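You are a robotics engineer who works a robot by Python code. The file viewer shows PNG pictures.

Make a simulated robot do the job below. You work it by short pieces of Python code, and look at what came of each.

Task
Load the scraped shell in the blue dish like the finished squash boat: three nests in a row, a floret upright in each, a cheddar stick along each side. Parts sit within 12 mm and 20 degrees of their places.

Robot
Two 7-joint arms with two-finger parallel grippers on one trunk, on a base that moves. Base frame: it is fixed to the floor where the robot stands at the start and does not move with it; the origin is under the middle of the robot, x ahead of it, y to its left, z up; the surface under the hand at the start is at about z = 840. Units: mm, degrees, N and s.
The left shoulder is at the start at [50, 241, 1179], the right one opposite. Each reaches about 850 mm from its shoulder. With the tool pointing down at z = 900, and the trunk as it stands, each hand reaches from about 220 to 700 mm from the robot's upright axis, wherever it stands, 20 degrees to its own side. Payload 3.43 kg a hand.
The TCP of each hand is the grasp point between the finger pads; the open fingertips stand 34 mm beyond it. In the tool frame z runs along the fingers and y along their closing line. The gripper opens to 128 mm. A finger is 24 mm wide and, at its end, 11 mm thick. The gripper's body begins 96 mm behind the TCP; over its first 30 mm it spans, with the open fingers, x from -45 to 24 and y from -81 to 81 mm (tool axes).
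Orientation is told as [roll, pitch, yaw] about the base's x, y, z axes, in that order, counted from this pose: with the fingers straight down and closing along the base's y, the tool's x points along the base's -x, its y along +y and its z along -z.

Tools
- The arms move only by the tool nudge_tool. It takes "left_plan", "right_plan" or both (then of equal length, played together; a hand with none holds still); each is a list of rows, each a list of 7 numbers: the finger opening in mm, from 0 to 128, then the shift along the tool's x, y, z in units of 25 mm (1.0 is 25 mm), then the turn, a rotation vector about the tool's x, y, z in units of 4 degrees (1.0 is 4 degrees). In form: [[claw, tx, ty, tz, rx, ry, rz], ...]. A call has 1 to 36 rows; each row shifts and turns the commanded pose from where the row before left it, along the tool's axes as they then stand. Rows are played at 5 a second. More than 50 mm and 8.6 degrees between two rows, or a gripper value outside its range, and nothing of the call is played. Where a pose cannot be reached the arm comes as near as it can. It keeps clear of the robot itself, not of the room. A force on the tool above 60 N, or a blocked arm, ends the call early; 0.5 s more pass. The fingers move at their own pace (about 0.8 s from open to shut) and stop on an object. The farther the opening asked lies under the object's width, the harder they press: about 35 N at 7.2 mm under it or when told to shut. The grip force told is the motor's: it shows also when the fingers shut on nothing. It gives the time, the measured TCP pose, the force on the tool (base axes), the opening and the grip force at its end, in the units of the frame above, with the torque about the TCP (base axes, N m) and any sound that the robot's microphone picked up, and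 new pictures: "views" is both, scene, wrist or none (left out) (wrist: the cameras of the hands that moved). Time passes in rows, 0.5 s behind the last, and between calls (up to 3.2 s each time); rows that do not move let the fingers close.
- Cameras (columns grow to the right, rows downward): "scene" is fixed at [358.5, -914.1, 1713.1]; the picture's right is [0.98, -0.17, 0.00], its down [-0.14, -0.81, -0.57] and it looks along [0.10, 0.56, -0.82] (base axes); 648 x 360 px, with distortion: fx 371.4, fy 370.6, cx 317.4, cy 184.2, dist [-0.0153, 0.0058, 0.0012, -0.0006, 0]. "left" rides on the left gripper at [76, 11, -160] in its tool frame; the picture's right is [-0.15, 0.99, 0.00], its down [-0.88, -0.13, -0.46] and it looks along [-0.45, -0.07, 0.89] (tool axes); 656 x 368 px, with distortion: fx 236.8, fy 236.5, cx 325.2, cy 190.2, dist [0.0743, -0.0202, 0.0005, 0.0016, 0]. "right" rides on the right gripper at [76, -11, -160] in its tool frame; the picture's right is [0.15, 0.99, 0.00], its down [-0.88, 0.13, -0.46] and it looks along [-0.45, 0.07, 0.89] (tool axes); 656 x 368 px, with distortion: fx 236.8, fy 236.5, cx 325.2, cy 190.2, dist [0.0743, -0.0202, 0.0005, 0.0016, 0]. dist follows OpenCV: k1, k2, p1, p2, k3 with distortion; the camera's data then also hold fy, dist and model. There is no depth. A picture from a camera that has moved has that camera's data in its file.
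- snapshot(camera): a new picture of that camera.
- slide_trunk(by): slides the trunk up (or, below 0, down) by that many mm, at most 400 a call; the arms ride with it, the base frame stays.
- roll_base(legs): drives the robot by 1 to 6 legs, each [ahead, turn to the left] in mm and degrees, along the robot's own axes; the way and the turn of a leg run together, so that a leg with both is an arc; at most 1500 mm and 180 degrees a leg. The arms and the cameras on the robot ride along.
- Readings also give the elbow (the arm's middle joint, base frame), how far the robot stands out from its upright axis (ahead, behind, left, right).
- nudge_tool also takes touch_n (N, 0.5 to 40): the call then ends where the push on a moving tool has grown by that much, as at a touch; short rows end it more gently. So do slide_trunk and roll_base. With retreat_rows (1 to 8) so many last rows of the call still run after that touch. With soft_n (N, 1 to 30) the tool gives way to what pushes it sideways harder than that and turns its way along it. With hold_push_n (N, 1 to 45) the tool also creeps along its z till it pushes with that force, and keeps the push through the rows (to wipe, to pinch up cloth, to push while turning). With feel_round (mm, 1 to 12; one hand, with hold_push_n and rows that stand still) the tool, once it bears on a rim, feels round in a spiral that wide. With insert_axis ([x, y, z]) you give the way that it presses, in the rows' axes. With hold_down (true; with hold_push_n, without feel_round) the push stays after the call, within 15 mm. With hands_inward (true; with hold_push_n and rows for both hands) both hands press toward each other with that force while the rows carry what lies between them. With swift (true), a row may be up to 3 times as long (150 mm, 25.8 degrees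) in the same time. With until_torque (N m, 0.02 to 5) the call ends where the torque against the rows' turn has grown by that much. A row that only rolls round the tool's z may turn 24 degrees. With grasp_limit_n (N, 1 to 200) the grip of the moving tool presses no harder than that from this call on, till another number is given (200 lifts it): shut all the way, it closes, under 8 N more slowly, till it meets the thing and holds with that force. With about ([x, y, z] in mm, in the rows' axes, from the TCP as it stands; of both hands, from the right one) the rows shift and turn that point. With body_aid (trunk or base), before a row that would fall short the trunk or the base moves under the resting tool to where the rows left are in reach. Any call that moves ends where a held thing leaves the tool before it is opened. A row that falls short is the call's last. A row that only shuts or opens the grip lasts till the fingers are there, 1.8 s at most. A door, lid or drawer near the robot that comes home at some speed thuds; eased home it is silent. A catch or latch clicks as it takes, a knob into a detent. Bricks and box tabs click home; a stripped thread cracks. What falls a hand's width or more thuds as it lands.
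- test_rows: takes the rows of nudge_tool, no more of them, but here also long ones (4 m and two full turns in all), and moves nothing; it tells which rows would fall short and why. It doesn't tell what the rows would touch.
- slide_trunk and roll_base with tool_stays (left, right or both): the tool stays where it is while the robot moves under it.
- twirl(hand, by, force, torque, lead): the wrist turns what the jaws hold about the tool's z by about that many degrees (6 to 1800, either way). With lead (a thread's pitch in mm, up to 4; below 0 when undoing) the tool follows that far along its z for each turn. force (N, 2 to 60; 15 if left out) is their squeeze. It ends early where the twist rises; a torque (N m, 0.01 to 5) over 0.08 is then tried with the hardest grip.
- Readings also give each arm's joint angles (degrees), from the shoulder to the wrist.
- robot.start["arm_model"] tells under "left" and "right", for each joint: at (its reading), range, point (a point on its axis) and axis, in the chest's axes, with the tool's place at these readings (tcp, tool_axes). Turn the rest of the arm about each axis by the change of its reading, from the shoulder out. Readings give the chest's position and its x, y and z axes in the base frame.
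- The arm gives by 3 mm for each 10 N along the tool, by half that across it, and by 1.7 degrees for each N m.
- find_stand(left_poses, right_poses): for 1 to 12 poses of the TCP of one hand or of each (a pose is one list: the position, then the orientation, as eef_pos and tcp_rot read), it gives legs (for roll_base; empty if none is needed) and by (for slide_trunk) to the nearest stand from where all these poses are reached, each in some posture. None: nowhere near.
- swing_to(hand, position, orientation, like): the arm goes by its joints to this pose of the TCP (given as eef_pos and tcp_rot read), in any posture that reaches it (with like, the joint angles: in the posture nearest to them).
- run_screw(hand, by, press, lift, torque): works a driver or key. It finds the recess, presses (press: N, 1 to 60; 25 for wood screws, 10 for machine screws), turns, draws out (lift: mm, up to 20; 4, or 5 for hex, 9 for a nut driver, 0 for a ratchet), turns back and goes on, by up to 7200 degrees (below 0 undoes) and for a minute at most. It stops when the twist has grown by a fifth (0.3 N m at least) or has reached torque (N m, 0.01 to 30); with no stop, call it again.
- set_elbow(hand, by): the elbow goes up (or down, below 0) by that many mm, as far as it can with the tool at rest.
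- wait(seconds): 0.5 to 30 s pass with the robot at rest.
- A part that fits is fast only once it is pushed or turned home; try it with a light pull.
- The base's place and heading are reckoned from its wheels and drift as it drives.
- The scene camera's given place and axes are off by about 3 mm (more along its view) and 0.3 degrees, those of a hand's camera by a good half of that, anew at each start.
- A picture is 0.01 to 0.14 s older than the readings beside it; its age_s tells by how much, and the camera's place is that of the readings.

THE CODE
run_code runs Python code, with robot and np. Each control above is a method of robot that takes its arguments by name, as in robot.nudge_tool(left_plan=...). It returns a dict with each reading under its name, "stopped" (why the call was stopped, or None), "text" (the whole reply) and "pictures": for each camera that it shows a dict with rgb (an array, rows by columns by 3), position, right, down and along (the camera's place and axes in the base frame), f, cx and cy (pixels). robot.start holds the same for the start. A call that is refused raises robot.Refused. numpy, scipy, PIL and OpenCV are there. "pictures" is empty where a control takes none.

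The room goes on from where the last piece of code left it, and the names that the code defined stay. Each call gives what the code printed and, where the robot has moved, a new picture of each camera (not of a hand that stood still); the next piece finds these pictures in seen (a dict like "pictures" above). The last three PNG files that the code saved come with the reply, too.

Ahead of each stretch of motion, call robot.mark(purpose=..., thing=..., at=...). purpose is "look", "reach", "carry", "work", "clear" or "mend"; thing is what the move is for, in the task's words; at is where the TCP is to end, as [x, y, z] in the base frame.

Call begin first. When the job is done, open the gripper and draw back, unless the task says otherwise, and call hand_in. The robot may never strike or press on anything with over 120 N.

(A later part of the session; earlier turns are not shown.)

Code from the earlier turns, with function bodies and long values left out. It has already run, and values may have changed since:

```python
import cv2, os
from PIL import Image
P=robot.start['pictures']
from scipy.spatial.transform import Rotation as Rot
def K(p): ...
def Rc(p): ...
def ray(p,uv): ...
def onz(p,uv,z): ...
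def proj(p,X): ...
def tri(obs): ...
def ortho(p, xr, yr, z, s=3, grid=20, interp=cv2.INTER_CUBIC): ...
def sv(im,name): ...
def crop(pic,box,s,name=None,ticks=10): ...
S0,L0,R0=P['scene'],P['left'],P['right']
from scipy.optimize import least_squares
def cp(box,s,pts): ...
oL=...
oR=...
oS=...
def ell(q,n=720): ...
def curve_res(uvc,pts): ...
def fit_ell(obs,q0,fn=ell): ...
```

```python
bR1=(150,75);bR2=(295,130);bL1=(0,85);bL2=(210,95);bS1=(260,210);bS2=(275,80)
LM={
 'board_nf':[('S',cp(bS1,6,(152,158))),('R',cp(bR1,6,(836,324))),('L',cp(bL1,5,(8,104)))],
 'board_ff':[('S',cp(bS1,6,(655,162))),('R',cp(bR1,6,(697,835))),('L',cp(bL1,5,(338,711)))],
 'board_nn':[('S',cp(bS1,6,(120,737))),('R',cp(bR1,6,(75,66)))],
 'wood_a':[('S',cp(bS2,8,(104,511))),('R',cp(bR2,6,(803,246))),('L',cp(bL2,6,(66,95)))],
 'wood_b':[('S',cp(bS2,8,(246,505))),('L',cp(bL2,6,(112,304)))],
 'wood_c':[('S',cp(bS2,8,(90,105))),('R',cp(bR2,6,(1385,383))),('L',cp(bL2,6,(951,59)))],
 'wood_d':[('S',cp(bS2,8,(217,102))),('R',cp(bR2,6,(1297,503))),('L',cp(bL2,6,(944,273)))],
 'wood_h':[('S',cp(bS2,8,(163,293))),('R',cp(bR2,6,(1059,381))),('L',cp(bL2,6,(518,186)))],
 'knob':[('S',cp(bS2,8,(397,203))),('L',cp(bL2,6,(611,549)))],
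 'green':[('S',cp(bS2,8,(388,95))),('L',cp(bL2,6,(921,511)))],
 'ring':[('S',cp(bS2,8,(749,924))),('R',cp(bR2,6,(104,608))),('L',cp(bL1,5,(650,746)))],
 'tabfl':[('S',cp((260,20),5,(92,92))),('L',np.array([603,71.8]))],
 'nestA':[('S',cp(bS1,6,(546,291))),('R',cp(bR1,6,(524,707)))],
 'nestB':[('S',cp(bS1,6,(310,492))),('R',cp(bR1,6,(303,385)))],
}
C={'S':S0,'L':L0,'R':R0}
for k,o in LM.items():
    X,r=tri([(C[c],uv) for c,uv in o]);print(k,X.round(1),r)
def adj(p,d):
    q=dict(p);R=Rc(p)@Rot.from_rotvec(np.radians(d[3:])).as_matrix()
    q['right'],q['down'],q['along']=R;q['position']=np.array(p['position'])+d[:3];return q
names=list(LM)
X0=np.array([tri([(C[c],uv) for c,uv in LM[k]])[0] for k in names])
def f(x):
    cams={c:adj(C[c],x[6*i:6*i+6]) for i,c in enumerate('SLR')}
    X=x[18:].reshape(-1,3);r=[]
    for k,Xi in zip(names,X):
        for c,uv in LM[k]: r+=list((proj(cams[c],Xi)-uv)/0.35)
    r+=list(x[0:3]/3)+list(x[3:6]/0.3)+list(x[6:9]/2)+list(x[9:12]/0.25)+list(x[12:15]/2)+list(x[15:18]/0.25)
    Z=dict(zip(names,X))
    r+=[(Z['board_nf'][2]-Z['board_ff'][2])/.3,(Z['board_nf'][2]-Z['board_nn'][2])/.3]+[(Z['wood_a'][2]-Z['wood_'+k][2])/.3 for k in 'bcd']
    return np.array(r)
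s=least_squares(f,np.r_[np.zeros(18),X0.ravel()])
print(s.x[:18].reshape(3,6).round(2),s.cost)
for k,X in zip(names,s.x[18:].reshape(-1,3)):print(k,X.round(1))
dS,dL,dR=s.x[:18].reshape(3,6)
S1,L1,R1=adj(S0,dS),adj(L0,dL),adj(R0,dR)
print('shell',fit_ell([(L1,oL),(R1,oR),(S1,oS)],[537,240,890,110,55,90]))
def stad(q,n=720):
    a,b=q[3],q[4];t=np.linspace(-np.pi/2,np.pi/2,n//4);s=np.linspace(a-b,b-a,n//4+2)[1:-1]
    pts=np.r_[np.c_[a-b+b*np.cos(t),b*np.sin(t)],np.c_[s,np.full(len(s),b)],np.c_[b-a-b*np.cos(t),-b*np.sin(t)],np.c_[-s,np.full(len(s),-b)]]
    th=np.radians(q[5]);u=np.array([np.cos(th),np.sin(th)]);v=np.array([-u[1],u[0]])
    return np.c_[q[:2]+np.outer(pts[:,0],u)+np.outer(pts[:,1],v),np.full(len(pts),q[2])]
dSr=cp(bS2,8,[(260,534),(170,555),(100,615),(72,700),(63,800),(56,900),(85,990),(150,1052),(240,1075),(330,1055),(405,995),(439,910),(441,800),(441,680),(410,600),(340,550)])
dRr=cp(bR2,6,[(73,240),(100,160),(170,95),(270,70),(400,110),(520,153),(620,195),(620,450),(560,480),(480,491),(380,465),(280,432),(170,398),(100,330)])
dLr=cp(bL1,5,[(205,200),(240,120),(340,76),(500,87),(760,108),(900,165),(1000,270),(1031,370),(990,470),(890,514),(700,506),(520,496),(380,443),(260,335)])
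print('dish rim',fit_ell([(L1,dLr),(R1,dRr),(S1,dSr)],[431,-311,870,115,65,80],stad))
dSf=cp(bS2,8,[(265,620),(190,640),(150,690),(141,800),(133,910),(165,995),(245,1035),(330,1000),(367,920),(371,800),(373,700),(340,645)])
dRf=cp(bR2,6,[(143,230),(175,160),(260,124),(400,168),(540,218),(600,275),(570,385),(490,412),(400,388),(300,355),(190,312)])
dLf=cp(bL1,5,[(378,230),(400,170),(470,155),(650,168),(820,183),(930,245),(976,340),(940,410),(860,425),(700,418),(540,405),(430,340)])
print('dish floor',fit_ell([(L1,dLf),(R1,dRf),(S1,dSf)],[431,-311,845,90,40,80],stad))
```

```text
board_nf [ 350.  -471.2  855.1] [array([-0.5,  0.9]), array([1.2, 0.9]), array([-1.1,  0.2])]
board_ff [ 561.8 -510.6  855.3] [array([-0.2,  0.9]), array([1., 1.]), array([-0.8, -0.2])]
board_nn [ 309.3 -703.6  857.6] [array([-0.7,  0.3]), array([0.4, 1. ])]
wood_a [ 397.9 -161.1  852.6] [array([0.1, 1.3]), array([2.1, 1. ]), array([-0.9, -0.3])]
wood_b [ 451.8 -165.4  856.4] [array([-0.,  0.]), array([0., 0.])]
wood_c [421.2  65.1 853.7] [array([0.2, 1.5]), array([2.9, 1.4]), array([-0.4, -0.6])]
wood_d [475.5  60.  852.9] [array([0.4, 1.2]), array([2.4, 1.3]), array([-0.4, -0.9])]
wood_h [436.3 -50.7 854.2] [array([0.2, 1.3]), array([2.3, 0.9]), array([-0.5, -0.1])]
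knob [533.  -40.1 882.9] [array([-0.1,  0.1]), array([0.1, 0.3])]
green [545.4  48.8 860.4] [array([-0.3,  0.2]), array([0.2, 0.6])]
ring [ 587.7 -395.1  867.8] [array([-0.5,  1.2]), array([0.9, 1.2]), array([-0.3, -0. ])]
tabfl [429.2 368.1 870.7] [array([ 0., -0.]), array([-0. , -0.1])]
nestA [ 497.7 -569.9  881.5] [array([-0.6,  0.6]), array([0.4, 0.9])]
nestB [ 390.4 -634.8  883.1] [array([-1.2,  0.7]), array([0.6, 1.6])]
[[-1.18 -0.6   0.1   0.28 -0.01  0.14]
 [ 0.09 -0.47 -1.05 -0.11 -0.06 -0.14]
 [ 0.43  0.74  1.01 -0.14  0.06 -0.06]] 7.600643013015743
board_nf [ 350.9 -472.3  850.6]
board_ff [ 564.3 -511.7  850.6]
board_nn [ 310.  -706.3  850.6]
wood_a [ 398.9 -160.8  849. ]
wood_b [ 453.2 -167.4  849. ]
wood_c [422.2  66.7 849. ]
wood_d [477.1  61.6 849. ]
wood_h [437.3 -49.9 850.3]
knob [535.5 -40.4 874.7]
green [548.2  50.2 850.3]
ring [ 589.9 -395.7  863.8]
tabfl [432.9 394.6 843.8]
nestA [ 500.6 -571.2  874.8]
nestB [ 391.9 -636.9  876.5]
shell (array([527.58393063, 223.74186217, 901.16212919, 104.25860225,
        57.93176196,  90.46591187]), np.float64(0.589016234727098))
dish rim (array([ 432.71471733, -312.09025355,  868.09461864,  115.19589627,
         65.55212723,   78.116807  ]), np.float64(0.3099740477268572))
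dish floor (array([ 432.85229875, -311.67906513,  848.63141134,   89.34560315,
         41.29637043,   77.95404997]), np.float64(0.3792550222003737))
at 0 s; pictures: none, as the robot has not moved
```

```python
bRb=cp((500,200),7,[(245,315),(280,270),(340,230),(430,203),(550,196),(680,207)])
bLb=cp((400,100),6,[(155,312),(250,243),(400,178)])
bSb=cp((280,20),12,[(215,520),(270,580),(340,622),(400,635),(470,605),(525,545)])
for z in (865,870,875,880,885,890):
    fn=lambda q:ell(np.array([527.6,223.7,z,q[0],q[1],90.5]))
    print(z,fit_ell([(L1,bLb),(R1,bRb),(S1,bSb)],[105,60],fn))
bB=(375,220)
mS=cp(bB,10,[(350,78),(270,105),(205,190),(165,290),(148,390),(155,510),(180,630),(240,760),(320,860),(400,915),(490,935),(580,905),(650,810),(683,680),(681,540),(650,400),(590,260),(510,160),(430,95)])
mL=cp(bL1,5,[(305,1040),(275,985),(200,935),(100,900),(20,885),(270,1080),(180,1100),(80,1109),(10,1104)])
print('model rim',fit_ell([(S1,mS),(L1,mL)],[645,-620,905,104,58,80]))
for z in (900,903,906,909):
    print(z,fit_ell([(S1,mS)],[645,-620,104,58,80],lambda q:ell(np.array([q[0],q[1],z,q[2],q[3],q[4]]))))
gS=cp(bB,10,[(235,110),(130,170),(80,290),(95,480),(120,700),(145,820),(210,930),(320,1005),(450,1033),(580,1000),(670,920),(702,820)])
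print('grey',fit_ell([(S1,gS)],[645,-620,115,65,80],lambda q:stad(np.array([q[0],q[1],868.1,q[2],q[3],q[4]]))))
a=ortho(S1,(560,720),(-750,-490),905,4);b=ortho(S1,(560,720),(-750,-490),885,4)
sv(np.hstack([a,b]),'a.png')
sv(np.hstack([ortho(S1,(300,580),(-750,-460),865,3),ortho(R1,(300,580),(-750,-460),865,3)]),'b.png')
sv(np.hstack([ortho(p,(450,610),(90,350),901,3) for p in (S1,L1,R1)]),'c.png')
```

```text
865 (array([83.19803416, 48.49628424]), np.float64(0.7454125014375167))
870 (array([88.47358603, 50.3865676 ]), np.float64(0.615580017190964))
875 (array([94.01706906, 52.3491019 ]), np.float64(0.7457012757665529))
880 (array([99.85121119, 54.33941322]), np.float64(1.0265451148449982))
885 (array([105.98254004,  56.33373615]), np.float64(1.3613405312392568))
890 (array([112.4745717 ,  58.28946958]), np.float64(1.7163316022654467))
model rim (array([ 637.03040356, -633.21051934,  904.44045838,  102.87107292,
         59.62822809,   79.38474901]), np.float64(0.3995099551634174))
900 (array([ 638.92543353, -631.40308212,  103.7358933 ,   60.12287126,
         79.15054386]), np.float64(0.31414497900041033))
903 (array([ 637.88661015, -632.44754578,  103.35705068,   59.89956522,
         79.15183662]), np.float64(0.31414269483312873))
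906 (array([ 636.84770991, -633.49268006,  102.9743298 ,   59.67777404,
         79.15181973]), np.float64(0.3141426939693578))
909 (array([ 635.80881006, -634.53781271,  102.5915954 ,   59.45599325,
         79.15180735]), np.float64(0.3141426906110779))
grey (array([ 637.78876528, -630.97890713,  116.03253815,   66.34264373,
         80.08411491]), np.float64(0.2042570619782637))
at 0 s; pictures: a.png, b.png, c.png
```

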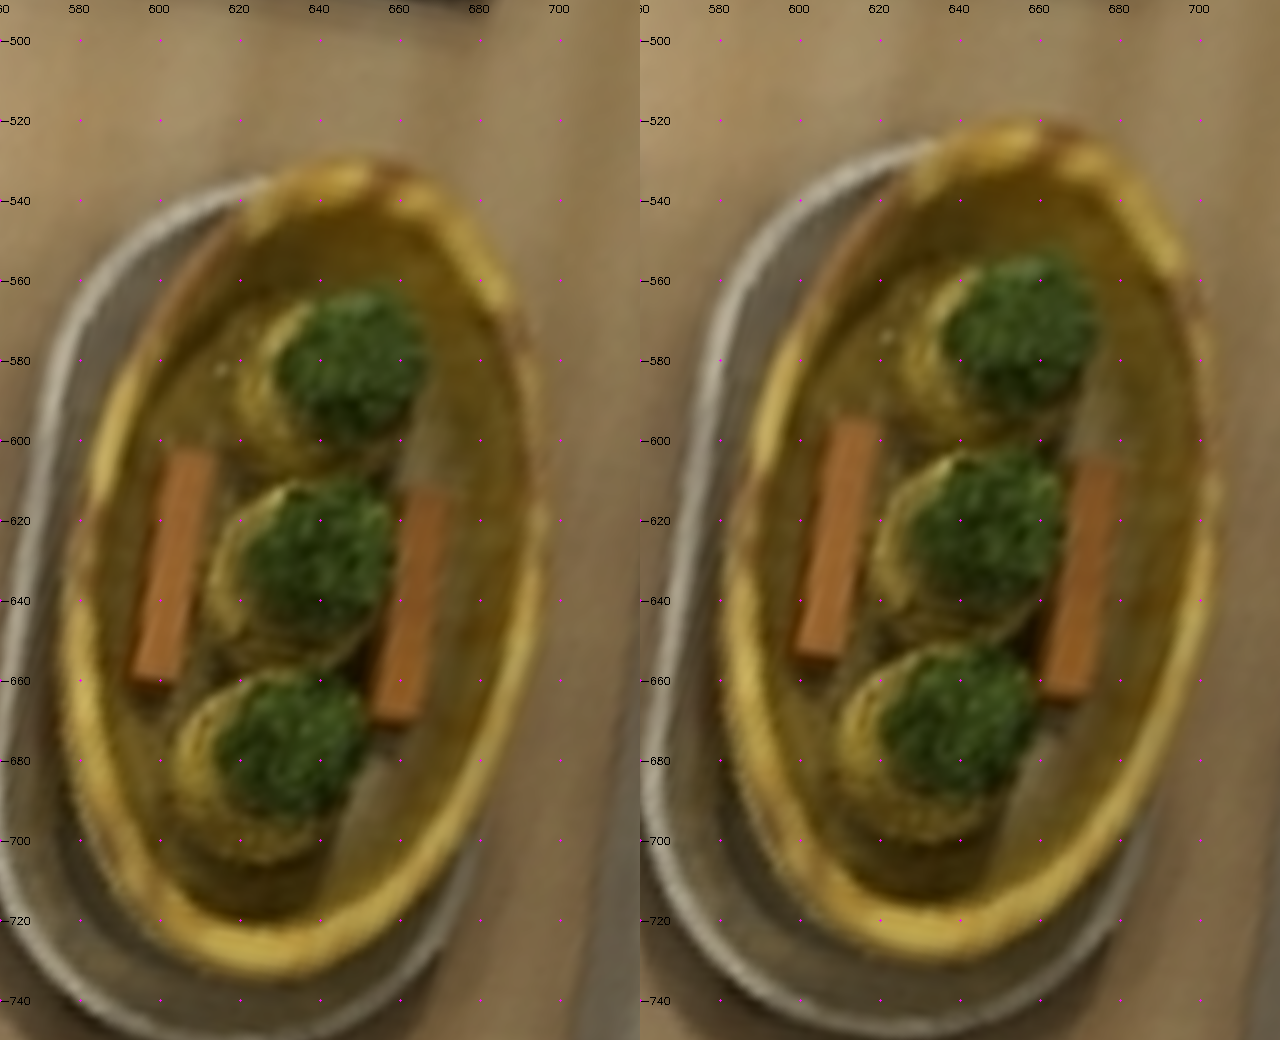

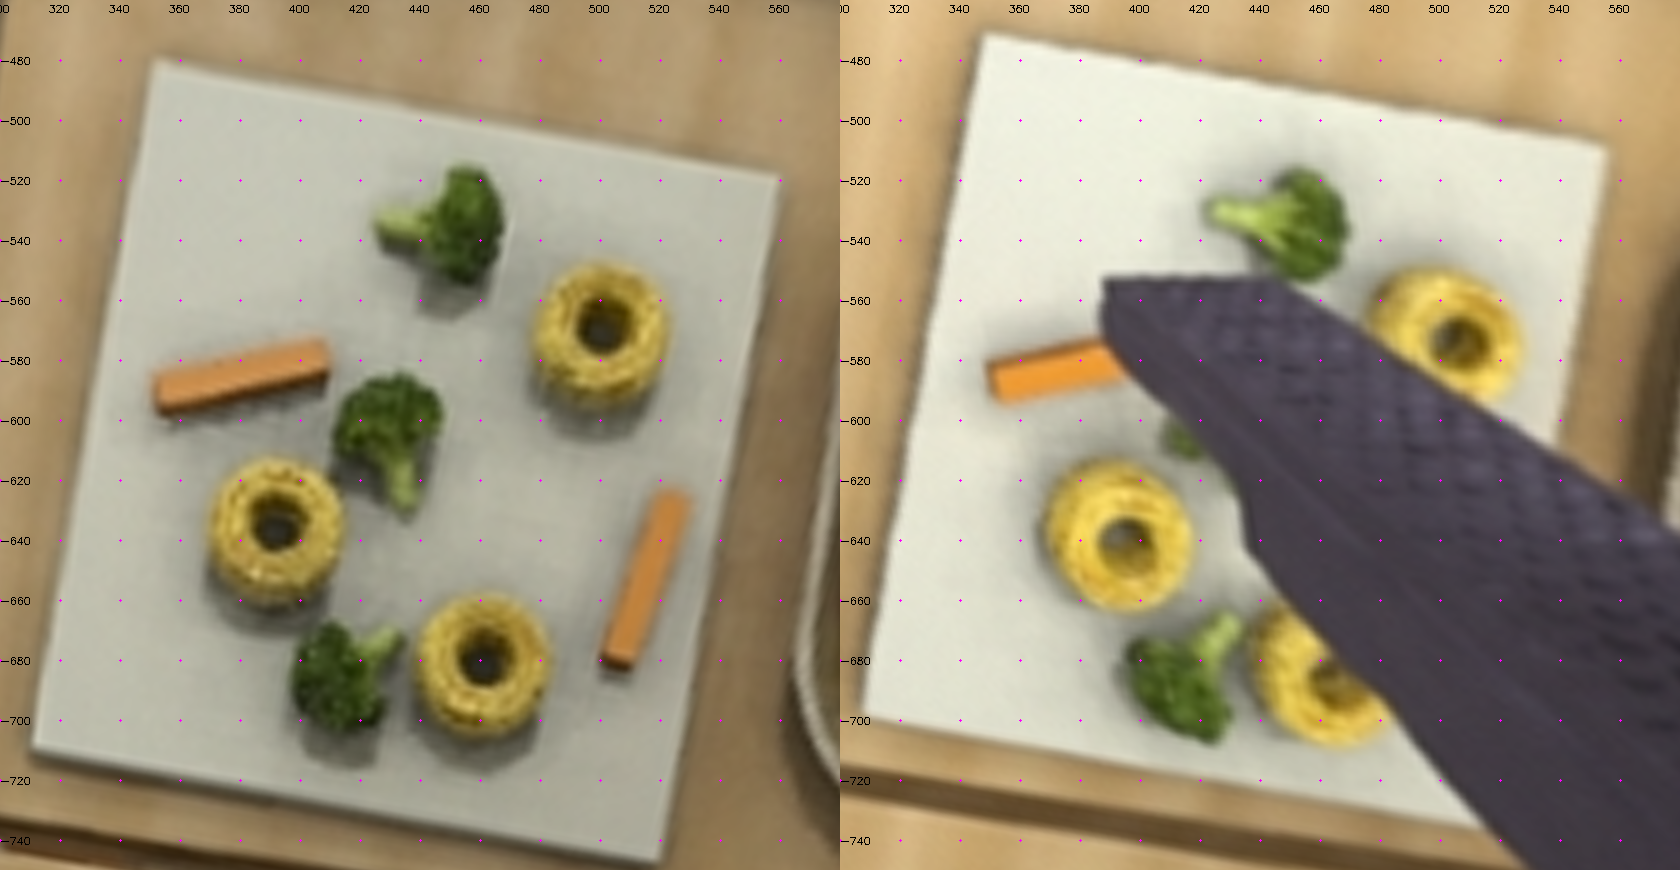

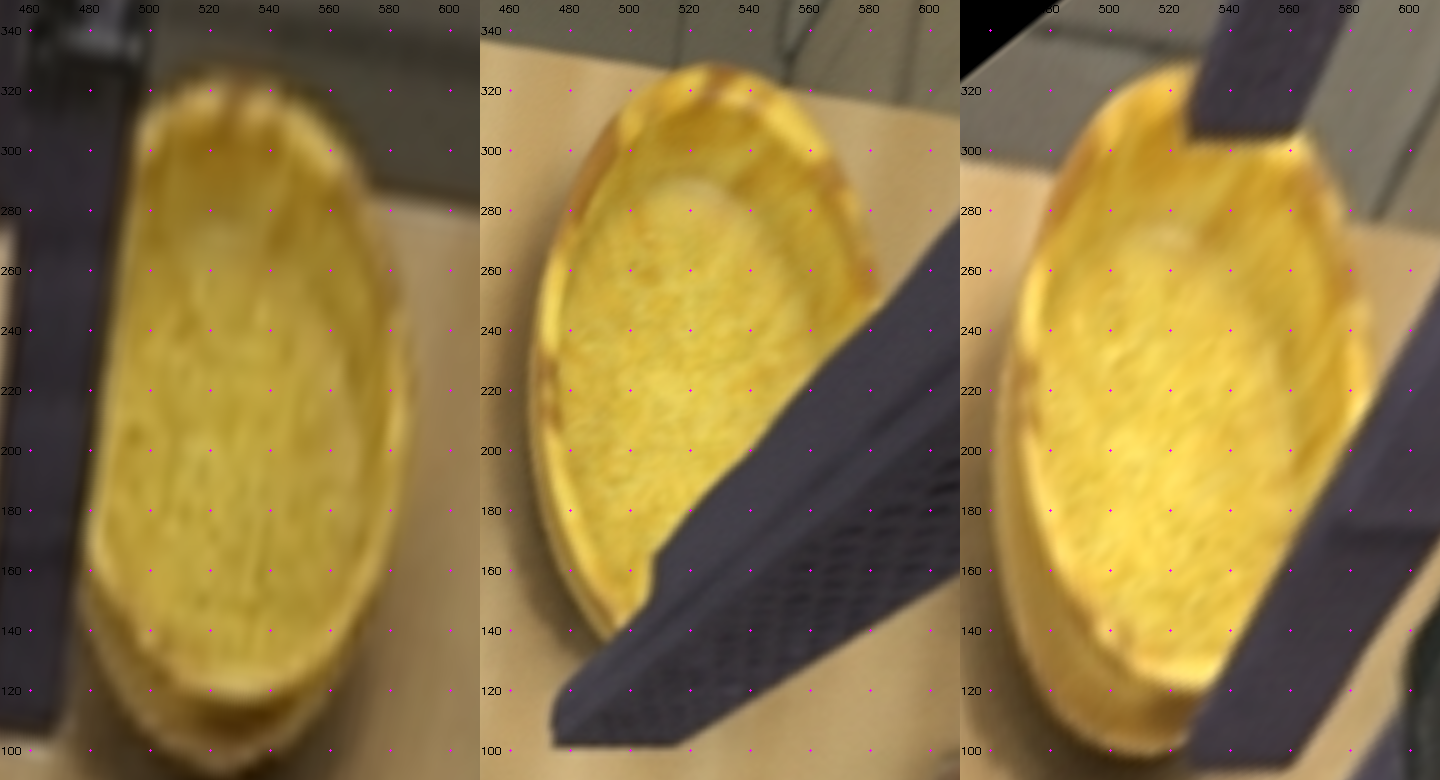

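```python
from scipy.spatial.transform import Slerp
R00=np.diag([-1.,1.,-1.])
def rpy2R(a): return Rot.from_euler('xyz',a,degrees=True).as_matrix()@R00
def R2rpy(R): return Rot.from_matrix(R@R00).as_euler('xyz',degrees=True)
def ori(yaw,lean=0,side=0):
    # lean>0: the hand's back goes to the side away from the camera (tool -x)
    return Rot.from_euler('z',yaw,degrees=True).as_matrix()@Rot.from_euler('y',lean,degrees=True).as_matrix()@Rot.from_euler('x',side,degrees=True).as_matrix()@R00
last=dict(robot.start)
def pose(h): return np.array(last[h+'_eef_pos'],float),rpy2R(last[h+'_tcp_rot'])
def W(p,R=None,g=None,v=42,b=25,w=8.0): return dict(p=np.array(p,float),R=R,g=g,v=v,b=b,w=w)
def dense(p0,R0_,g0,wps):
    pts=[p0]+[w['p'] for w in wps];Rs=[R0_];gs=[g0]
    for w in wps: Rs.append(Rs[-1] if w['R'] is None else w['R']);gs.append(gs[-1] if w['g'] is None else w['g'])
    n=len(wps);us=np.linspace(0,n,n*200+1)
    sl=Slerp(np.arange(n+1),Rot.from_matrix(Rs))
    lin=lambda u:np.array([np.interp(u,np.arange(n+1),np.array(pts)[:,k]) for k in range(3)]).T
    Pp=lin(us)
    for i in range(1,n):
        b=wps[i-1]['b'];l0=np.linalg.norm(pts[i]-pts[i-1]);l1=np.linalg.norm(pts[i+1]-pts[i])
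        if b<=0 or l0<1e-6 or l1<1e-6: continue
        f0=min(b/l0,.5);f1=min(b/l1,.5);A=lin(i-f0);B=lin(i+f1)
        m=(us>=i-f0)&(us<=i+f1);u=us[m];t=np.where(u<i,.5*(u-i+f0)/f0,.5+.5*(u-i)/f1)[:,None]
        Pp[m]=(1-t)**2*A+2*t*(1-t)*pts[i]+t*t*B
    RR=sl(us);seg=np.minimum(us[:-1].astype(int),n-1)
    dp=np.linalg.norm(np.diff(Pp,axis=0),axis=1);da=np.degrees((RR[:-1].inv()*RR[1:]).magnitude())
    v=np.array([w['v'] for w in wps],float)[seg];ww=np.array([w['w'] for w in wps],float)[seg]
    ds=np.maximum(np.maximum(dp/42,da/8.0),1e-7)          # length in full-speed rows
    vm=ds/np.maximum(np.maximum(dp/v,da/ww),1e-7)          # speed cap
    acc=0.4;s=np.r_[0,vm[:-1].clip(max=vm[1:]),0]
    for i in range(len(ds)): s[i+1]=min(s[i+1],np.sqrt(s[i]**2+2*acc*ds[i]))
    for i in range(len(ds)-1,-1,-1): s[i]=min(s[i],np.sqrt(s[i+1]**2+2*acc*ds[i]))
    T=np.r_[0,np.cumsum(2*ds/(s[:-1]+s[1:]+1e-12))]
    return us,Pp,sl,np.array(gs,float),T
def path(h,wps,g0=None,n=None,start=None):
    p0,R0_=pose(h) if start is None else start
    if g0 is None: g0=GR[h]
    us,Pp,sl,gs,T=dense(p0,R0_,g0,wps)
    N=max(int(np.ceil(T[-1])),1) if n is None else n
    u=np.interp(np.linspace(0,T[-1],N+1)[1:],T,us);rows=[];p,R=p0,R0_
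    for ui in u:
        q=np.array([np.interp(ui,us,Pp[:,k]) for k in range(3)]);Q=sl(min(ui,us[-1])).as_matrix()
        g=float(np.interp(ui,np.arange(len(gs)),gs))
        rows.append([g]+list(map(float,R.T@(q-p)/25))+list(map(float,np.degrees(Rot.from_matrix(R.T@Q).as_rotvec())/4)));p,R=q,Q
    return rows
GR={'left':128.,'right':128.}
def still(g,n=1): return [[float(g),0,0,0,0,0,0] for _ in range(n)]
def show(r,hs):
    print('t',r['clock'],'stopped',r['stopped'])
    for h in hs:
        print(h,r[h+'_eef_pos'],r[h+'_tcp_rot'],'F',r[h+'_wrist_force'],'M',r[h+'_moment'],'w',r[h+'_gripper_width'],'gf',r[h+'_grip_force'],'q',r[h+'_joint angles'])
    known=('clock','left_','right_','trunk travel','robot x','stands out','chest')
    for l in r['text'].split('\n'):
        if not l.startswith(known): print('  >',l)
def go(left=None,right=None,**kw):
    global last
    a={}
    if left is not None and right is not None:
        n=max(len(left),len(right));left=left+still(left[-1][0],n-len(left));right=right+still(right[-1][0],n-len(right))
    if left is not None:a['left_plan']=left
    if right is not None:a['right_plan']=right
    r=robot.nudge_tool(**a,**kw);last=r
    if left is not None:GR['left']=left[-1][0]
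    if right is not None:GR['right']=right[-1][0]
    show(r,[k[:-5] for k in a]);return r
SH=np.array([527.6,223.7,901.]);DI=np.array([432.7,-312.,906.])
for lean in (15,25,30,35):
    Rg=ori(90.5,lean);Rp=ori(78,lean)
    g=SH-Rg[:,2]*10;pl=DI-Rp[:,2]*10
    rows=path('left',[W(g+[0,0,70],Rg,v=400,w=80),W(g,v=400),W(g+[0,0,90],v=400),W(pl+[0,0,70],Rp,v=400),W(pl,v=400)],n=30)
    print(lean,Rg[:,2].round(2),robot.test_rows(left_plan=rows)['text'])
```

```text
15 [ 0.   -0.26 -0.97] left hand would fall short: row 23, 24, 25, 26, 27, 28, 29, 30 (row 23: the arm would meet the robot's body; short by 38.0 mm and 1.0 degrees; no clear posture reaches the last pose from here; it does with the tool turned by [-25.0, -16.0, 6.0] degrees about the base axes; with body_aid the robot looks for a place from which the rows are in reach)
25 [ 0.   -0.42 -0.91] left hand would fall short: row 24, 25, 26, 27, 28, 29, 30 (row 24: the arm would meet the robot's body; short by 31.0 mm and 1.0 degrees; no clear posture reaches the last pose from here; it does with the tool turned by [-25.0, -14.0, 9.0] degrees about the base axes; with body_aid the robot looks for a place from which the rows are in reach)
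30 [ 0.   -0.5  -0.87] left hand would fall short: row 24, 25, 26, 27, 28, 29, 30 (row 24: the arm would meet the robot's body; short by 12.0 mm and 0.0 degrees; no clear posture reaches the last pose from here; it does with the tool turned by [-12.0, -7.0, 5.0] degrees about the base axes; with body_aid the robot looks for a place from which the rows are in reach)
35 [ 0.01 -0.57 -0.82] left hand would fall short: row 25, 26, 27, 28, 29, 30 (row 25: the arm would meet the robot's body; short by 24.0 mm and 1.0 degrees; no clear posture reaches the last pose from here; it does with the tool turned by [-12.0, -6.0, 6.0] degrees about the base axes; with body_aid the robot looks for a place from which the rows are in reach)
at 0 s; pictures: scene
```

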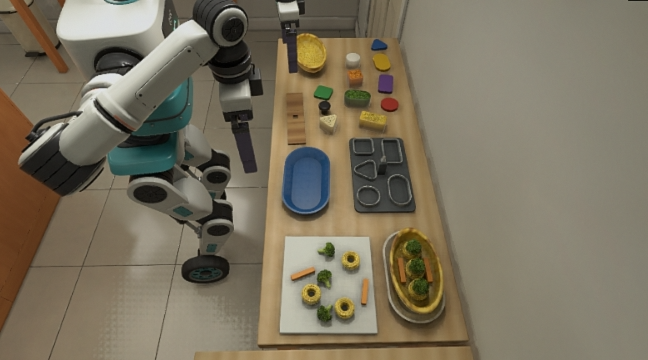

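```python
print('wheel',onz(S1,[205,268],80),onz(S1,[205,283],0),'table edge',onz(S1,[[259,345],[278,38]],843))
print('legs',onz(L1,[145,43],0),onz(R1,[452,137],0),onz(R1,[275,78],0), onz(R1,[258,40],0))
print('wheel R',onz(R1,[385,20],80))
for lean in (30,35,40,45,50):
    Rg=ori(90.5,lean);Rp=ori(78,lean)
    g=SH-Rg[:,2]*10;pl=DI-Rp[:,2]*10
    rows=path('left',[W(g+[0,0,70],Rg,v=400,w=80),W(g,v=400),W(g+[0,0,90],v=400),W(pl+[0,0,70],Rp,v=400),W(pl,v=400)],n=30)
    rr=path('right',[W([480,-600,1050],ori(0))],n=10)+still(128,20)
    print(lean,robot.test_rows(left_plan=rows,right_plan=rr)['text'])
for lean in (0,20,30,40):
    Rg=ori(90.5,lean);Rp=ori(78,lean)
    g=SH-Rg[:,2]*10;pl=DI-Rp[:,2]*10
    ps=[list(g)+list(R2rpy(Rg)),list(pl)+list(R2rpy(Rp))]
    print(lean,'L',robot.find_stand(left_poses=ps)['text'])
    print(lean,'L2',robot.find_stand(left_poses=ps[1:])['text'])
```

```text
wheel [ -38.67160223 -177.29436148   80.        ] [ -58.5254137 -217.1982421    0.       ] table edge [[ 261.93821843 -723.10591078  843.        ]
 [ 433.1210389   395.02552973  843.        ]]
legs [ 171.20524325 -746.77132371    0.        ] [476.99774305 336.29045265   0.        ] [ 319.55379951 -658.22334647    0.        ] [ 173.9150055  -743.13233421    0.        ]
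wheel R [  27.42161155 -189.16778272   80.        ]
30 left hand would fall short: row 24, 25, 26, 27, 28, 29, 30 (row 24: the arm would meet the robot's body; short by 12.0 mm and 0.0 degrees; no clear posture reaches the last pose from here; it does with the tool turned by [-12.0, -7.0, 5.0] degrees about the base axes; with body_aid the robot looks for a place from which the rows are in reach)
right hand would fall short: row 6, 7, 8, 9, 10, 11, 12, 13, 14, 15, 16, 17, 18, 19, 20, 21, 22, 23, 24, 25, 26, 27, 28, 29, 30 (row 6: joint 1, 6, 7 at its end (1 is at the shoulder); short by 12.0 mm and 0.0 degrees; another posture of the arm reaches the last pose; with body_aid the robot looks for a place from which the rows are in reach)
35 left hand would fall short: row 25, 26, 27, 28, 29, 30 (row 25: the arm would meet the robot's body; short by 24.0 mm and 1.0 degrees; no clear posture reaches the last pose from here; it does with the tool turned by [-12.0, -6.0, 6.0] degrees about the base axes; with body_aid the robot looks for a place from which the rows are in reach)
right hand would fall short: row 6, 7, 8, 9, 10, 11, 12, 13, 14, 15, 16, 17, 18, 19, 20, 21, 22, 23, 24, 25, 26, 27, 28, 29, 30 (row 6: joint 1, 6, 7 at its end (1 is at the shoulder); short by 12.0 mm and 0.0 degrees; another posture of the arm reaches the last pose; with body_aid the robot looks for a place from which the rows are in reach)
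40 left hand would fall short: row 25, 26, 27, 28, 29, 30 (row 25: the arm would meet the robot's body; short by 9.0 mm and 0.0 degrees; no clear posture reaches the last pose from here; it does with the base 100.0 mm ahead and 0.0 to the left; it does with the tool turned by [-2.0, -11.0, 10.0] degrees about the base axes; with body_aid the robot looks for a place from which the rows are in reach)
right hand would fall short: row 6, 7, 8, 9, 10, 11, 12, 13, 14, 15, 16, 17, 18, 19, 20, 21, 22, 23, 24, 25, 26, 27, 28, 29, 30 (row 6: joint 1, 6, 7 at its end (1 is at the shoulder); short by 12.0 mm and 0.0 degrees; another posture of the arm reaches the last pose; with body_aid the robot looks for a place from which the rows are in reach)
45 left hand would fall short: row 26, 27, 28, 29, 30 (row 26: the arm would meet the robot's body; short by 10.0 mm and 0.0 degrees; the last pose is in reach with the trunk moved by -100.0 mm; with body_aid the robot looks for a place from which the rows are in reach)
right hand would fall short: row 6, 7, 8, 9, 10, 11, 12, 13, 14, 15, 16, 17, 18, 19, 20, 21, 22, 23, 24, 25, 26, 27, 28, 29, 30 (row 6: joint 1, 6, 7 at its end (1 is at the shoulder); short by 12.0 mm and 0.0 degrees; another posture of the arm reaches the last pose; with body_aid the robot looks for a place from which the rows are in reach)
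50 right hand would fall short: row 6, 7, 8, 9, 10, 11, 12, 13, 14, 15, 16, 17, 18, 19, 20, 21, 22, 23, 24, 25, 26, 27, 28, 29, 30 (row 6: joint 1, 6, 7 at its end (1 is at the shoulder); short by 12.0 mm and 0.0 degrees; another posture of the arm reaches the last pose; with body_aid the robot looks for a place from which the rows are in reach)
0 L legs: [[0.0, -45.0], [212.1, 0.0], [0.0, 45.0]]
by: 0.0
0 L2 legs: [[0.0, -45.0], [212.1, 0.0], [0.0, 45.0]]
by: 0.0
20 L legs: [[0.0, -26.6], [167.7, 0.0], [0.0, 26.6]]
by: 0.0
20 L2 legs: [[0.0, -26.6], [167.7, 0.0], [0.0, 26.6]]
by: 0.0
30 L legs: [[0.0, -45.0], [106.1, 0.0], [0.0, 45.0]]
by: 0.0
30 L2 legs: [[0.0, -45.0], [106.1, 0.0], [0.0, 45.0]]
by: 0.0
40 L legs: [[0.0, -45.0], [106.1, 0.0], [0.0, 45.0]]
by: 0.0
40 L2 legs: [[0.0, -45.0], [106.1, 0.0], [0.0, 45.0]]
by: 0.0
at 0 s; pictures: scene
```

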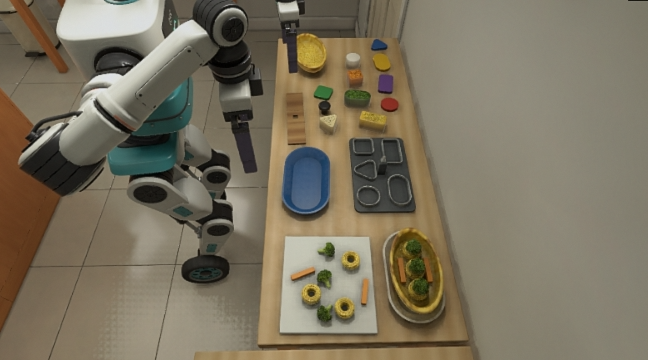

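```python
AM=robot.start['arm_model'];CH=np.array(robot.start['chest position'])
def fk(h,q,full=False):
    m=AM[h];R=np.eye(3);t=np.zeros(3);pts=[];axs=[]
    for i in range(7):
        a=np.array(m['axis'][i],float);a/=np.linalg.norm(a);c=np.array(m['point'][i],float)
        pts.append(R@c+t+CH);axs.append(R@a)
        Ri=cv2.Rodrigues(a*np.radians(q[i]-m['at'][i]))[0]
        t=R@(c-Ri@c)+t;R=R@Ri
    p=R@np.array(m['tcp'])+t+CH;Rt=R@np.array(m['tool_axes']).T
    return (p,Rt,np.array(pts),np.array(axs)) if full else (p,Rt)
def ik(h,p,R,q0,it=60,center=0.3):
    rg=np.array(AM[h]['range']);q=np.array(q0,float);mid=rg.mean(1);hw=(rg[:,1]-rg[:,0])/2
    for k in range(it):
        pp,RR,pts,axs=fk(h,q,True)
        e=np.r_[(p-pp)/300,Rot.from_matrix(R@RR.T).as_rotvec()]
        J=np.r_[np.cross(axs,pp-pts).T/300,axs.T]
        Ji=J.T@np.linalg.inv(J@J.T+1e-3*np.eye(6))
        x=(q-mid)/hw;gnull=-center*x**7*(0.3 if k<it-10 else 0)
        dq=np.degrees(Ji@e+(np.eye(7)-np.linalg.pinv(J)@J)@gnull)
        q=np.clip(q+dq*min(1,10/max(np.abs(dq).max(),1e-9)),rg[:,0]+1,rg[:,1]-1)
    pp,RR,pts,axs=fk(h,q,True)
    return q,np.linalg.norm(p-pp),np.degrees(Rot.from_matrix(R@RR.T).magnitude()),pts[3]
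qR=np.array(last['right_joint angles']);qL=np.array(last['left_joint angles'])
def chain(h,q,poses):
    p0,R0_=fk(h,q)
    for nm,p,R in poses:
        p=np.array(p,float);sl=Slerp([0,1],Rot.from_matrix([R0_,R]))
        for u in np.linspace(0,1,6)[1:]:
            q,ep,er,el=ik(h,p0+(p-p0)*u,sl(u).as_matrix(),q,25)
        print(nm,q.round(0),round(ep,1),round(er,1),el.round(0));p0,R0_=p,R
    return q
def tip(c,R,d=26): return np.array(c,float)-R[:,2]*d
chain('left',qL,[('shell',tip(SH,ori(90.5,50),10),ori(90.5,50)),('dish',tip(DI,ori(78,50),10),ori(78,50))])
ps=[('n1',[500,-571,896],ori(-102)),('d1',[443,-265,930],ori(-192)),('n2',[462,-682,896],ori(-192)),('d2',[423,-360,930],ori(-192)),('n3',[392,-637,896],ori(-140)),('d3',[433,-312,930],ori(-102))]
for nm,c,R in [('F1',[455,-534,868],ori(-182,-15)),('p1',[443,-265,920],ori(-102,55)),('F2',[429,-599,868],ori(-77,-40)),('p2',[433,-312,920],ori(-102,30)),('F3',[411,-688,868],ori(-137,45)),('p3',[423,-360,920],ori(-102,-25)),
   ('s1',[381,-586,856],ori(-79)),('ps1',[463,-318,900],ori(-12)),('s2',[515,-652,856],ori(-20)),('ps2',[403,-306,900],ori(-12))]:
    ps.append((nm,tip(c,R),R))
chain('right',qR,ps)
```

```text
shell [ 72.  54. -84.  71. -46.  69. -87.] 0.0 0.0 [ 239.  479. 1119.]
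dish [ 75. -16. -90.  48. -66.  47. -54.] 0.0 0.0 [ 331.  135. 1101.]
n1 [-64. 130.  18.  54. -42.  64. -96.] 0.0 0.0 [ 242. -473. 1252.]
d1 [-49. 141.  31. 107. -64.  56.  56.] 0.0 0.0 [ 248. -427. 1328.]
n2 [-65. 128.  11.  29. -24.  72. -29.] 87.8 10.2 [ 233. -483. 1243.]
d2 [-38. 134.  14. 108. -61.  53.  40.] 0.0 0.0 [ 199. -461. 1339.]
n3 [-42. 109.  10.  69. -63.  66. -58.] 0.0 0.0 [ 133. -533. 1244.]
d3 [-46. 134.  28. 108. -67.  58. -39.] 0.0 0.0 [ 220. -459. 1319.]
F1 [-65. 137.  16.  54. -39.  75. -13.] 11.9 1.4 [ 265. -450. 1258.]
p1 [ -54.  110.   23.   97.  -11.   50. -106.] 0.0 0.0 [ 150. -530. 1230.]
F2 [ -46.  133.   -1.  104. -114.   53.  -46.] 0.0 0.0 [ 215. -469. 1310.]
p2 [-39. 112.  21. 103. -46.  53. -72.] 0.0 0.0 [ 142. -526. 1262.]
F3 [  60.   66.  -23.    3.  -89.   96. -113.] 19.8 2.1 [ 174. -521. 1129.]
p3 [ 169.  -22.  -38.    3. -105.   95. -171.] 837.9 144.1 [  87. -114. 1459.]
s1 [ 169.  -22.  -32.    3.  -99.   95. -171.] 1051.5 136.7 [  86. -115. 1460.]
ps1 [ 169.  -22.  -26.    3.  -92.  105. -171.] 847.1 84.5 [  86. -117. 1461.]
s2 [ 169.  -22.  -34.    3.  -98.  109. -171.] 1066.0 81.0 [  87. -115. 1460.]
ps2 [ 169.  -22.  -35.    3.  -99.  103. -171.] 807.7 78.2 [  87. -114. 1460.]
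at 0 s; pictures: none, as the robot has not moved
```

```python
def stand(L,H):
    h=np.radians(H);return (np.array([L*np.sin(h)/h,L*(1-np.cos(h))/h,0]) if H else np.array([L,0,0.])),Rot.from_euler('z',H,degrees=True).as_matrix()
def poses_R():
    ps=[('n1',[500,-571,896],ori(-192)),('d1',[443,-265,930],ori(-192)),('n2',[462,-682,896],ori(-192)),('d2',[423,-360,930],ori(-192)),('n3',[392,-637,896],ori(-140)),('d3',[433,-312,930],ori(-102))]
    for nm,c,R in [('F1',[455,-534,868],ori(-182,-30)),('p1',[443,-265,920],ori(-102,40)),('F2',[429,-599,868],ori(-77,-35)),('p2',[433,-312,920],ori(-102,35)),('F3',[411,-688,868],ori(-137,40)),('p3',[423,-360,920],ori(-102,-30)),
       ('s1',[381,-586,856],ori(-259)),('ps1',[463,-318,900],ori(-192)),('s2',[515,-652,856],ori(-200)),('ps2',[403,-306,900],ori(-192))]:
        ps.append((nm,tip(c,R),R))
    return ps
for L,H in ((130,-15),(110,-10)):
    o,Rz=stand(L,H);print('stand',L,H,o)
    T=lambda ps:[(n,Rz.T@(np.array(p,float)-o),Rz.T@R) for n,p,R in ps]
    ps=T(poses_R())
    q0=ik('right',ps[0][1],ps[0][2],[70,50,80,70,50,70,0],100)[0]
    chain('right',q0,ps)
    for lean in (20,30,40):
        pl=T([('shell',tip(SH,ori(90.5,lean),10),ori(90.5,lean)),('dish',tip(DI,ori(78,lean),10),ori(78,lean))])
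        print(lean,robot.find_stand(left_poses=[list(p)+list(R2rpy(R)) for n,p,R in pl])['text'].replace('\n',' '))
def ony(p,uv,y):
    d=ray(p,uv)[0];o=np.array(p['position']);return o+d*(y-o[1])/d[1]
print('knee',ony(S1,[233,207],-170),'chest',ony(S1,[193,110],0),ony(S1,[190,140],-100))
```

```text
stand 130 -15 [128.52007083 -16.91998831   0.        ]
n1 [ 98. -13. 110.  79.  79.  74. -66.] 0.0 0.0 [ 354. -191. 1212.]
d1 [148. -22. 146. 133.  71.  43. -50.] 163.7 34.7 [ 218. -135. 1417.]
n2 [100.   9. 117.  60.  66.  71. -66.] 0.0 0.0 [ 349. -309. 1221.]
d2 [140. -22. 146. 125.  64.  44. -60.] 71.2 13.7 [ 249. -135. 1391.]
n3 [ 111.    4.  123.   87.   64.   59. -133.] 0.0 0.0 [ 341. -278. 1278.]
d3 [ 144.  -22.  146.  129.   67.   43. -145.] 119.1 24.1 [ 234. -135. 1405.]
F1 [ 96.  -9. 121.  58.  43.  87. -50.] 0.0 0.0 [ 357. -209. 1199.]
p1 [ 127.  -21.  146.  119.   81.   81. -170.] 0.4 0.1 [ 294. -138. 1340.]
F2 [ 125.   -8.  146.  118.   11.   -9. -135.] 57.7 6.4 [ 310. -208. 1344.]
p2 [ 130.  -14.  146.  117.   72.   74. -169.] 0.0 0.0 [ 293. -176. 1360.]
F3 [  94.   40.  127.   45.   84.   95. -140.] 0.0 0.0 [ 277. -452. 1184.]
p3 [144. -22. 146. 132.  36.  30. -98.] 174.8 46.9 [ 233. -135. 1406.]
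s1 [111.  -4. 124. 100.  71.  56. -19.] 0.0 0.0 [ 343. -235. 1279.]
ps1 [140. -22. 146. 122.  64.  45. -50.] 120.2 21.7 [ 249. -135. 1391.]
s2 [ 95.   5. 115.  53.  70.  73. -50.] 0.0 0.0 [ 355. -289. 1199.]
ps2 [146. -22. 146. 136.  72.  41. -60.] 117.0 26.3 [ 225. -135. 1412.]
20 legs: [] by: 0.0
30 legs: [] by: 0.0
40 legs: [] by: 0.0
stand 110 -10 [109.4423847   -9.57496797   0.        ]
n1 [ 95.  -7. 106.  78.  82.  76. -67.] 0.0 0.0 [ 358. -220. 1200.]
d1 [145. -22. 146. 129.  68.  43. -48.] 130.7 26.5 [ 231. -135. 1407.]
n2 [ 99.  15. 115.  59.  67.  72. -66.] 0.0 0.0 [ 341. -340. 1217.]
d2 [138. -22. 146. 124.  63.  44. -60.] 36.0 6.8 [ 257. -135. 1383.]
n3 [ 111.   10.  121.   86.   63.   59. -133.] 0.0 0.0 [ 336. -311. 1277.]
d3 [ 141.  -22.  146.  127.   65.   44. -144.] 84.8 16.6 [ 245. -135. 1396.]
F1 [ 94.  -4. 117.  57.  47.  88. -52.] 0.0 0.0 [ 359. -237. 1191.]
p1 [ 127.  -14.  144.  119.   78.   78. -170.] 0.0 0.0 [ 301. -177. 1348.]
F2 [ 125.   -2.  146.  117.   12.   -9. -137.] 28.3 3.1 [ 313. -240. 1342.]
p2 [ 131.   -6.  145.  117.   68.   69. -167.] 0.0 0.0 [ 292. -222. 1372.]
F3 [  95.   47.  130.   42.   81.   94. -138.] 0.0 0.0 [ 248. -480. 1183.]
p3 [141. -22. 146. 129.  31.  30. -97.] 147.1 36.7 [ 244. -135. 1396.]
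s1 [110.   1. 121.  99.  72.  57. -20.] 0.0 0.0 [ 344. -265. 1274.]
ps1 [137. -22. 146. 119.  62.  45. -49.] 81.9 14.3 [ 259. -135. 1382.]
s2 [ 95.  12. 114.  52.  71.  74. -50.] 0.0 0.0 [ 349. -321. 1195.]
ps2 [143. -22. 146. 133.  70.  41. -59.] 86.1 18.7 [ 236. -135. 1403.]
20 legs: [[0.0, -90.0], [75.0, 0.0], [0.0, 90.0]] by: 0.0
30 legs: [] by: 0.0
40 legs: [] by: 0.0
knee [ 177.6542288  -170.          551.46220607] chest [1.21158624e+02 1.13686838e-13 8.83555311e+02] [ 105.9639325  -100.          855.36672088]
at 0 s; pictures: scene
```

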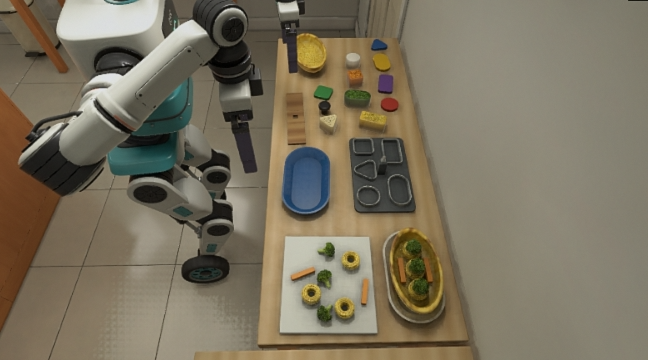

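```python
for L,H in ((0,0),(130,-15),(100,-12)):
    o,Rz=stand(L,H);print('stand',L,H,o)
    T=lambda ps:[(n,Rz.T@(np.array(p,float)-o),Rz.T@R) for n,p,R in ps]
    ps=T(poses_R())
    q0=ik('right',ps[0][1],ps[0][2],[70,50,-70,70,-50,70,0],100)[0]
    chain('right',q0,ps)
```

```text
stand 0 0 [0. 0. 0.]
n1 [ 84.  63. -90.  54. -89.  84.   4.] 0.0 0.0 [ 208. -508. 1163.]
d1 [ 91.  56. -93. 107. -90.  87.  63.] 0.0 0.0 [ 240. -486. 1180.]
n2 [ 84.  58. -92.  23. -85.  84. -23.] 0.0 0.0 [ 230. -493. 1159.]
d2 [ 89.  70. -91. 108. -91.  88.  49.] 0.0 0.0 [ 173. -526. 1176.]
n3 [ 82.  83. -90.  69. -88.  82. -54.] 0.0 0.0 [ 108. -546. 1171.]
d3 [ 87.  63. -89. 108. -92.  89. -33.] 0.0 0.0 [ 206. -509. 1172.]
F1 [  82.   30. -107.    3.  -82.  108.  -27.] 6.6 0.6 [ 323. -380. 1133.]
p1 [ -65.  -22. -138.    3. -129.   29. -171.] 1155.6 162.0 [-213. -113. 1073.]
F2 [  39.   -6.   49.  102.  133.   86. -166.] 0.0 0.0 [ 255. -224.  947.]
p2 [ 103.  -14.  112.  102.   92.  103. -162.] 0.0 0.0 [ 348. -182. 1238.]
F3 [  69.   64.  136.    3.  101.   95. -113.] 8.3 0.6 [ 159. -526. 1121.]
p3 [169. 146.  96.   3.  83.  92. 171.] 449.8 104.1 [  -2. -398.  915.]
s1 [169. 146.  95.   3.  84.  89. 171.] 324.8 134.0 [  -0. -398.  915.]
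ps1 [169. 146.  96.   3.  85.  96. 171.] 458.7 97.5 [  -0. -398.  915.]
s2 [169. 146.  92.   3.  82.  92. 171.] 436.0 98.1 [  -1. -398.  915.]
ps2 [169. 146.  96.   3.  85.  95. 171.] 434.4 97.1 [  -0. -398.  915.]
stand 130 -15 [128.52007083 -16.91998831   0.        ]
n1 [ 86.  62. -92.  79. -91.  84.  14.] 0.0 0.0 [ 211. -506. 1166.]
d1 [ 92.  45. -95. 122. -90.  86.  74.] 0.0 0.0 [ 283. -446. 1187.]
n2 [ 87.  65. -95.  60. -87.  83.  -7.] 0.0 0.0 [ 199. -513. 1169.]
d2 [ 91.  63. -94. 123. -91.  87.  58.] 0.0 0.0 [ 210. -507. 1180.]
n3 [ 85.  81. -93.  87. -90.  82. -49.] 0.0 0.0 [ 117. -544. 1172.]
d3 [ 90.  54. -93. 124. -91.  88. -23.] 0.0 0.0 [ 247. -480. 1178.]
F1 [  92.   42. -112.   58.  -77.  103.    1.] 0.0 0.0 [ 292. -435. 1178.]
p1 [ 80.  72. -90. 119. -64.  58. -58.] 0.0 0.0 [ 160. -531. 1159.]
F2 [  83.   75. -101.  117. -134.   86.  -69.] 0.0 0.0 [ 147. -536. 1163.]
p2 [ 78.  76. -85. 117. -66.  65. -60.] 0.0 0.0 [ 140. -538. 1162.]
F3 [  67.   78.  -84.   45.  -40.   79. -102.] 0.0 0.0 [ 128. -540. 1147.]
p3 [ 100.   37. -107.  120.  -94.  106.  -11.] 0.0 0.0 [ 307. -410. 1218.]
s1 [  92.   84. -103.  100.  -92.   79.   80.] 0.0 0.0 [ 103. -547. 1176.]
ps1 [ 92.  51. -96. 117. -91.  86.  63.] 0.0 0.0 [ 260. -469. 1186.]
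s2 [ 85.  55. -95.  53. -87.  81.   3.] 0.0 0.0 [ 242. -484. 1161.]
ps2 [ 91.  57. -95. 130. -92.  87.  70.] 0.0 0.0 [ 236. -490. 1180.]
stand 100 -12 [ 99.27051996 -10.43375208   0.        ]
n1 [ 86.  62. -92.  73. -90.  84.  12.] 0.0 0.0 [ 213. -505. 1166.]
d1 [ 92.  47. -95. 118. -90.  86.  71.] 0.0 0.0 [ 274. -455. 1185.]
n2 [ 86.  63. -94.  54. -87.  83. -10.] 0.0 0.0 [ 205. -510. 1168.]
d2 [ 91.  64. -93. 119. -91.  87.  56.] 0.0 0.0 [ 204. -511. 1180.]
n3 [ 85.  81. -92.  83. -90.  82. -50.] 0.0 0.0 [ 119. -544. 1171.]
d3 [ 90.  56. -92. 120. -91.  88. -26.] 0.0 0.0 [ 240. -486. 1177.]
F1 [  90.   41. -111.   49.  -77.  104.   -3.] 0.0 0.0 [ 296. -430. 1172.]
p1 [ 80.  73. -90. 115. -63.  58. -59.] 0.0 0.0 [ 157. -532. 1160.]
F2 [  83.   76. -100.  113. -133.   85.  -70.] 0.0 0.0 [ 144. -537. 1163.]
p2 [ 78.  77. -85. 113. -65.  66. -61.] 0.0 0.0 [ 138. -538. 1162.]
F3 [  66.   76.  -84.   38.  -39.   81. -103.] 0.0 0.0 [ 136. -537. 1143.]
p3 [  99.   39. -107.  116.  -96.  106.  -14.] 0.0 0.0 [ 299. -423. 1213.]
s1 [  91.   84. -103.   96.  -91.   79.   79.] 0.0 0.0 [ 103. -547. 1176.]
ps1 [ 92.  52. -96. 113. -90.  86.  60.] 0.0 0.0 [ 254. -475. 1184.]
s2 [ 85.  53. -94.  45. -86.  82.  -0.] 0.0 0.0 [ 249. -478. 1159.]
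ps2 [ 91.  59. -94. 126. -92.  87.  68.] 0.0 0.0 [ 227. -496. 1180.]
at 0 s; pictures: none, as the robot has not moved
```

```python
robot.mark(purpose='reach',thing='scraped shell',at=[528,229,910])
r=robot.roll_base(legs=[[115,-14]]);last=r
show(r,['left','right']);print(r['robot x, y, heading'],r['chest position'],r['chest axes'],r['stands out'])
```

```text
t 1.5 stopped None
left [540.7, -120.7, 1079.1] [0.0, 0.0, -13.9] F [-0.7, -0.2, -0.1] M [0.02, 0.03, -0.02] w 128.2 gf 0.0 q [104.4, 10.5, -83.5, 84.1, -76.7, 100.3, -104.4]
right [314.8, -480.2, 1178.3] [-0.1, 0.0, -13.9] F [0.2, -1.1, -0.6] M [-0.01, 0.02, 0.0] w 127.9 gf 0.1 q [4.1, 110.9, 27.8, 109.4, -57.8, 110.7, -150.1]
[114.6, -11.5, -14.0] [114.1, -13.5, 1178.4] [[0.9709, -0.2395, -0.0005], [0.2395, 0.9709, 0.0002], [0.0004, -0.0003, 1.0]] [486.0, 280.0, 337.0, 598.0]
at 2 s; pictures: scene, right, left
```

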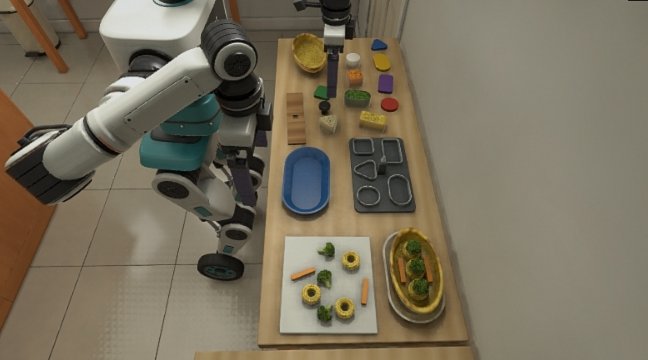

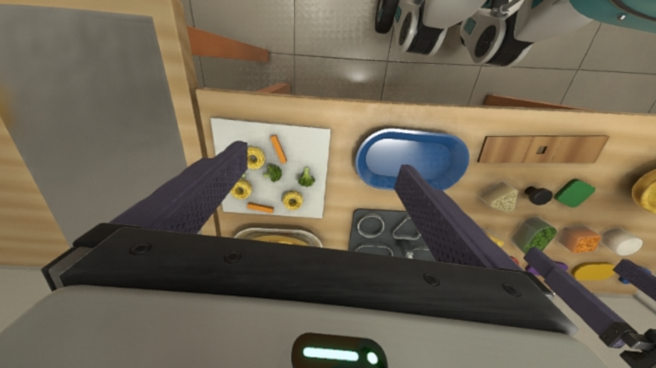

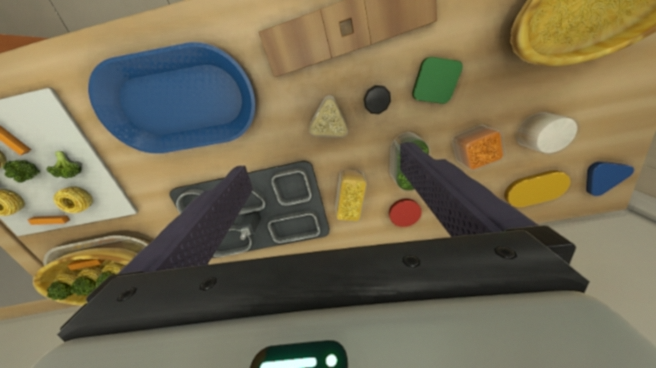

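```python
LMX=dict(zip(names,s.x[18:].reshape(-1,3)))
def tocam(p,d): return np.r_[Rc(p)@d[:3],Rc(p)@d[3:]]
MC={'left':tocam(L0,dL),'right':tocam(R0,dR)}
def cam(p,h):
    m=MC[h];return adj(p,np.r_[Rc(p).T@m[:3],Rc(p).T@m[3:]])
L2raw,R2raw,S2raw=seen['left'],seen['right'],seen['scene']
L2,R2=cam(L2raw,'left'),cam(R2raw,'right')
def overlay(p,box,s,curves=(),pts=(),name=None,col=(255,0,0)):
    im=crop(p,box,s)
    tf=lambda uv:((np.atleast_2d(uv)+.5-np.array(box[:2]))*s)
    for c in curves:
        for a in tf(proj(p,c))[::max(1,len(c)//90)]: cv2.circle(im,(int(a[0]),int(a[1])),1,col,-1)
    for X in pts:
        a=tf(proj(p,X))[0]
        if np.abs(a).max()<1e4: cv2.drawMarker(im,(int(a[0]),int(a[1])),col,cv2.MARKER_CROSS,9,1)
    if name: sv(im,name)
    return im
qSH=np.array([527.6,223.7,901.2,104.3,57.9,90.5]);qDI=np.array([432.7,-312.1,868.1,115.2,65.5,78.1]);qMO=np.array([637,-633.2,904.4,102.9,59.6,79.4])
cur=[ell(qSH),stad(qDI),ell(qMO)]
overlay(L2,(0,0,300,320),4,cur,LMX.values(),'a.png')
overlay(L2,(250,0,656,160),4,cur,LMX.values(),'b.png')
overlay(R2,(200,105,656,260),4,cur,LMX.values(),'c.png')
```

```text
at 2 s; pictures: a.png, b.png, c.png
```

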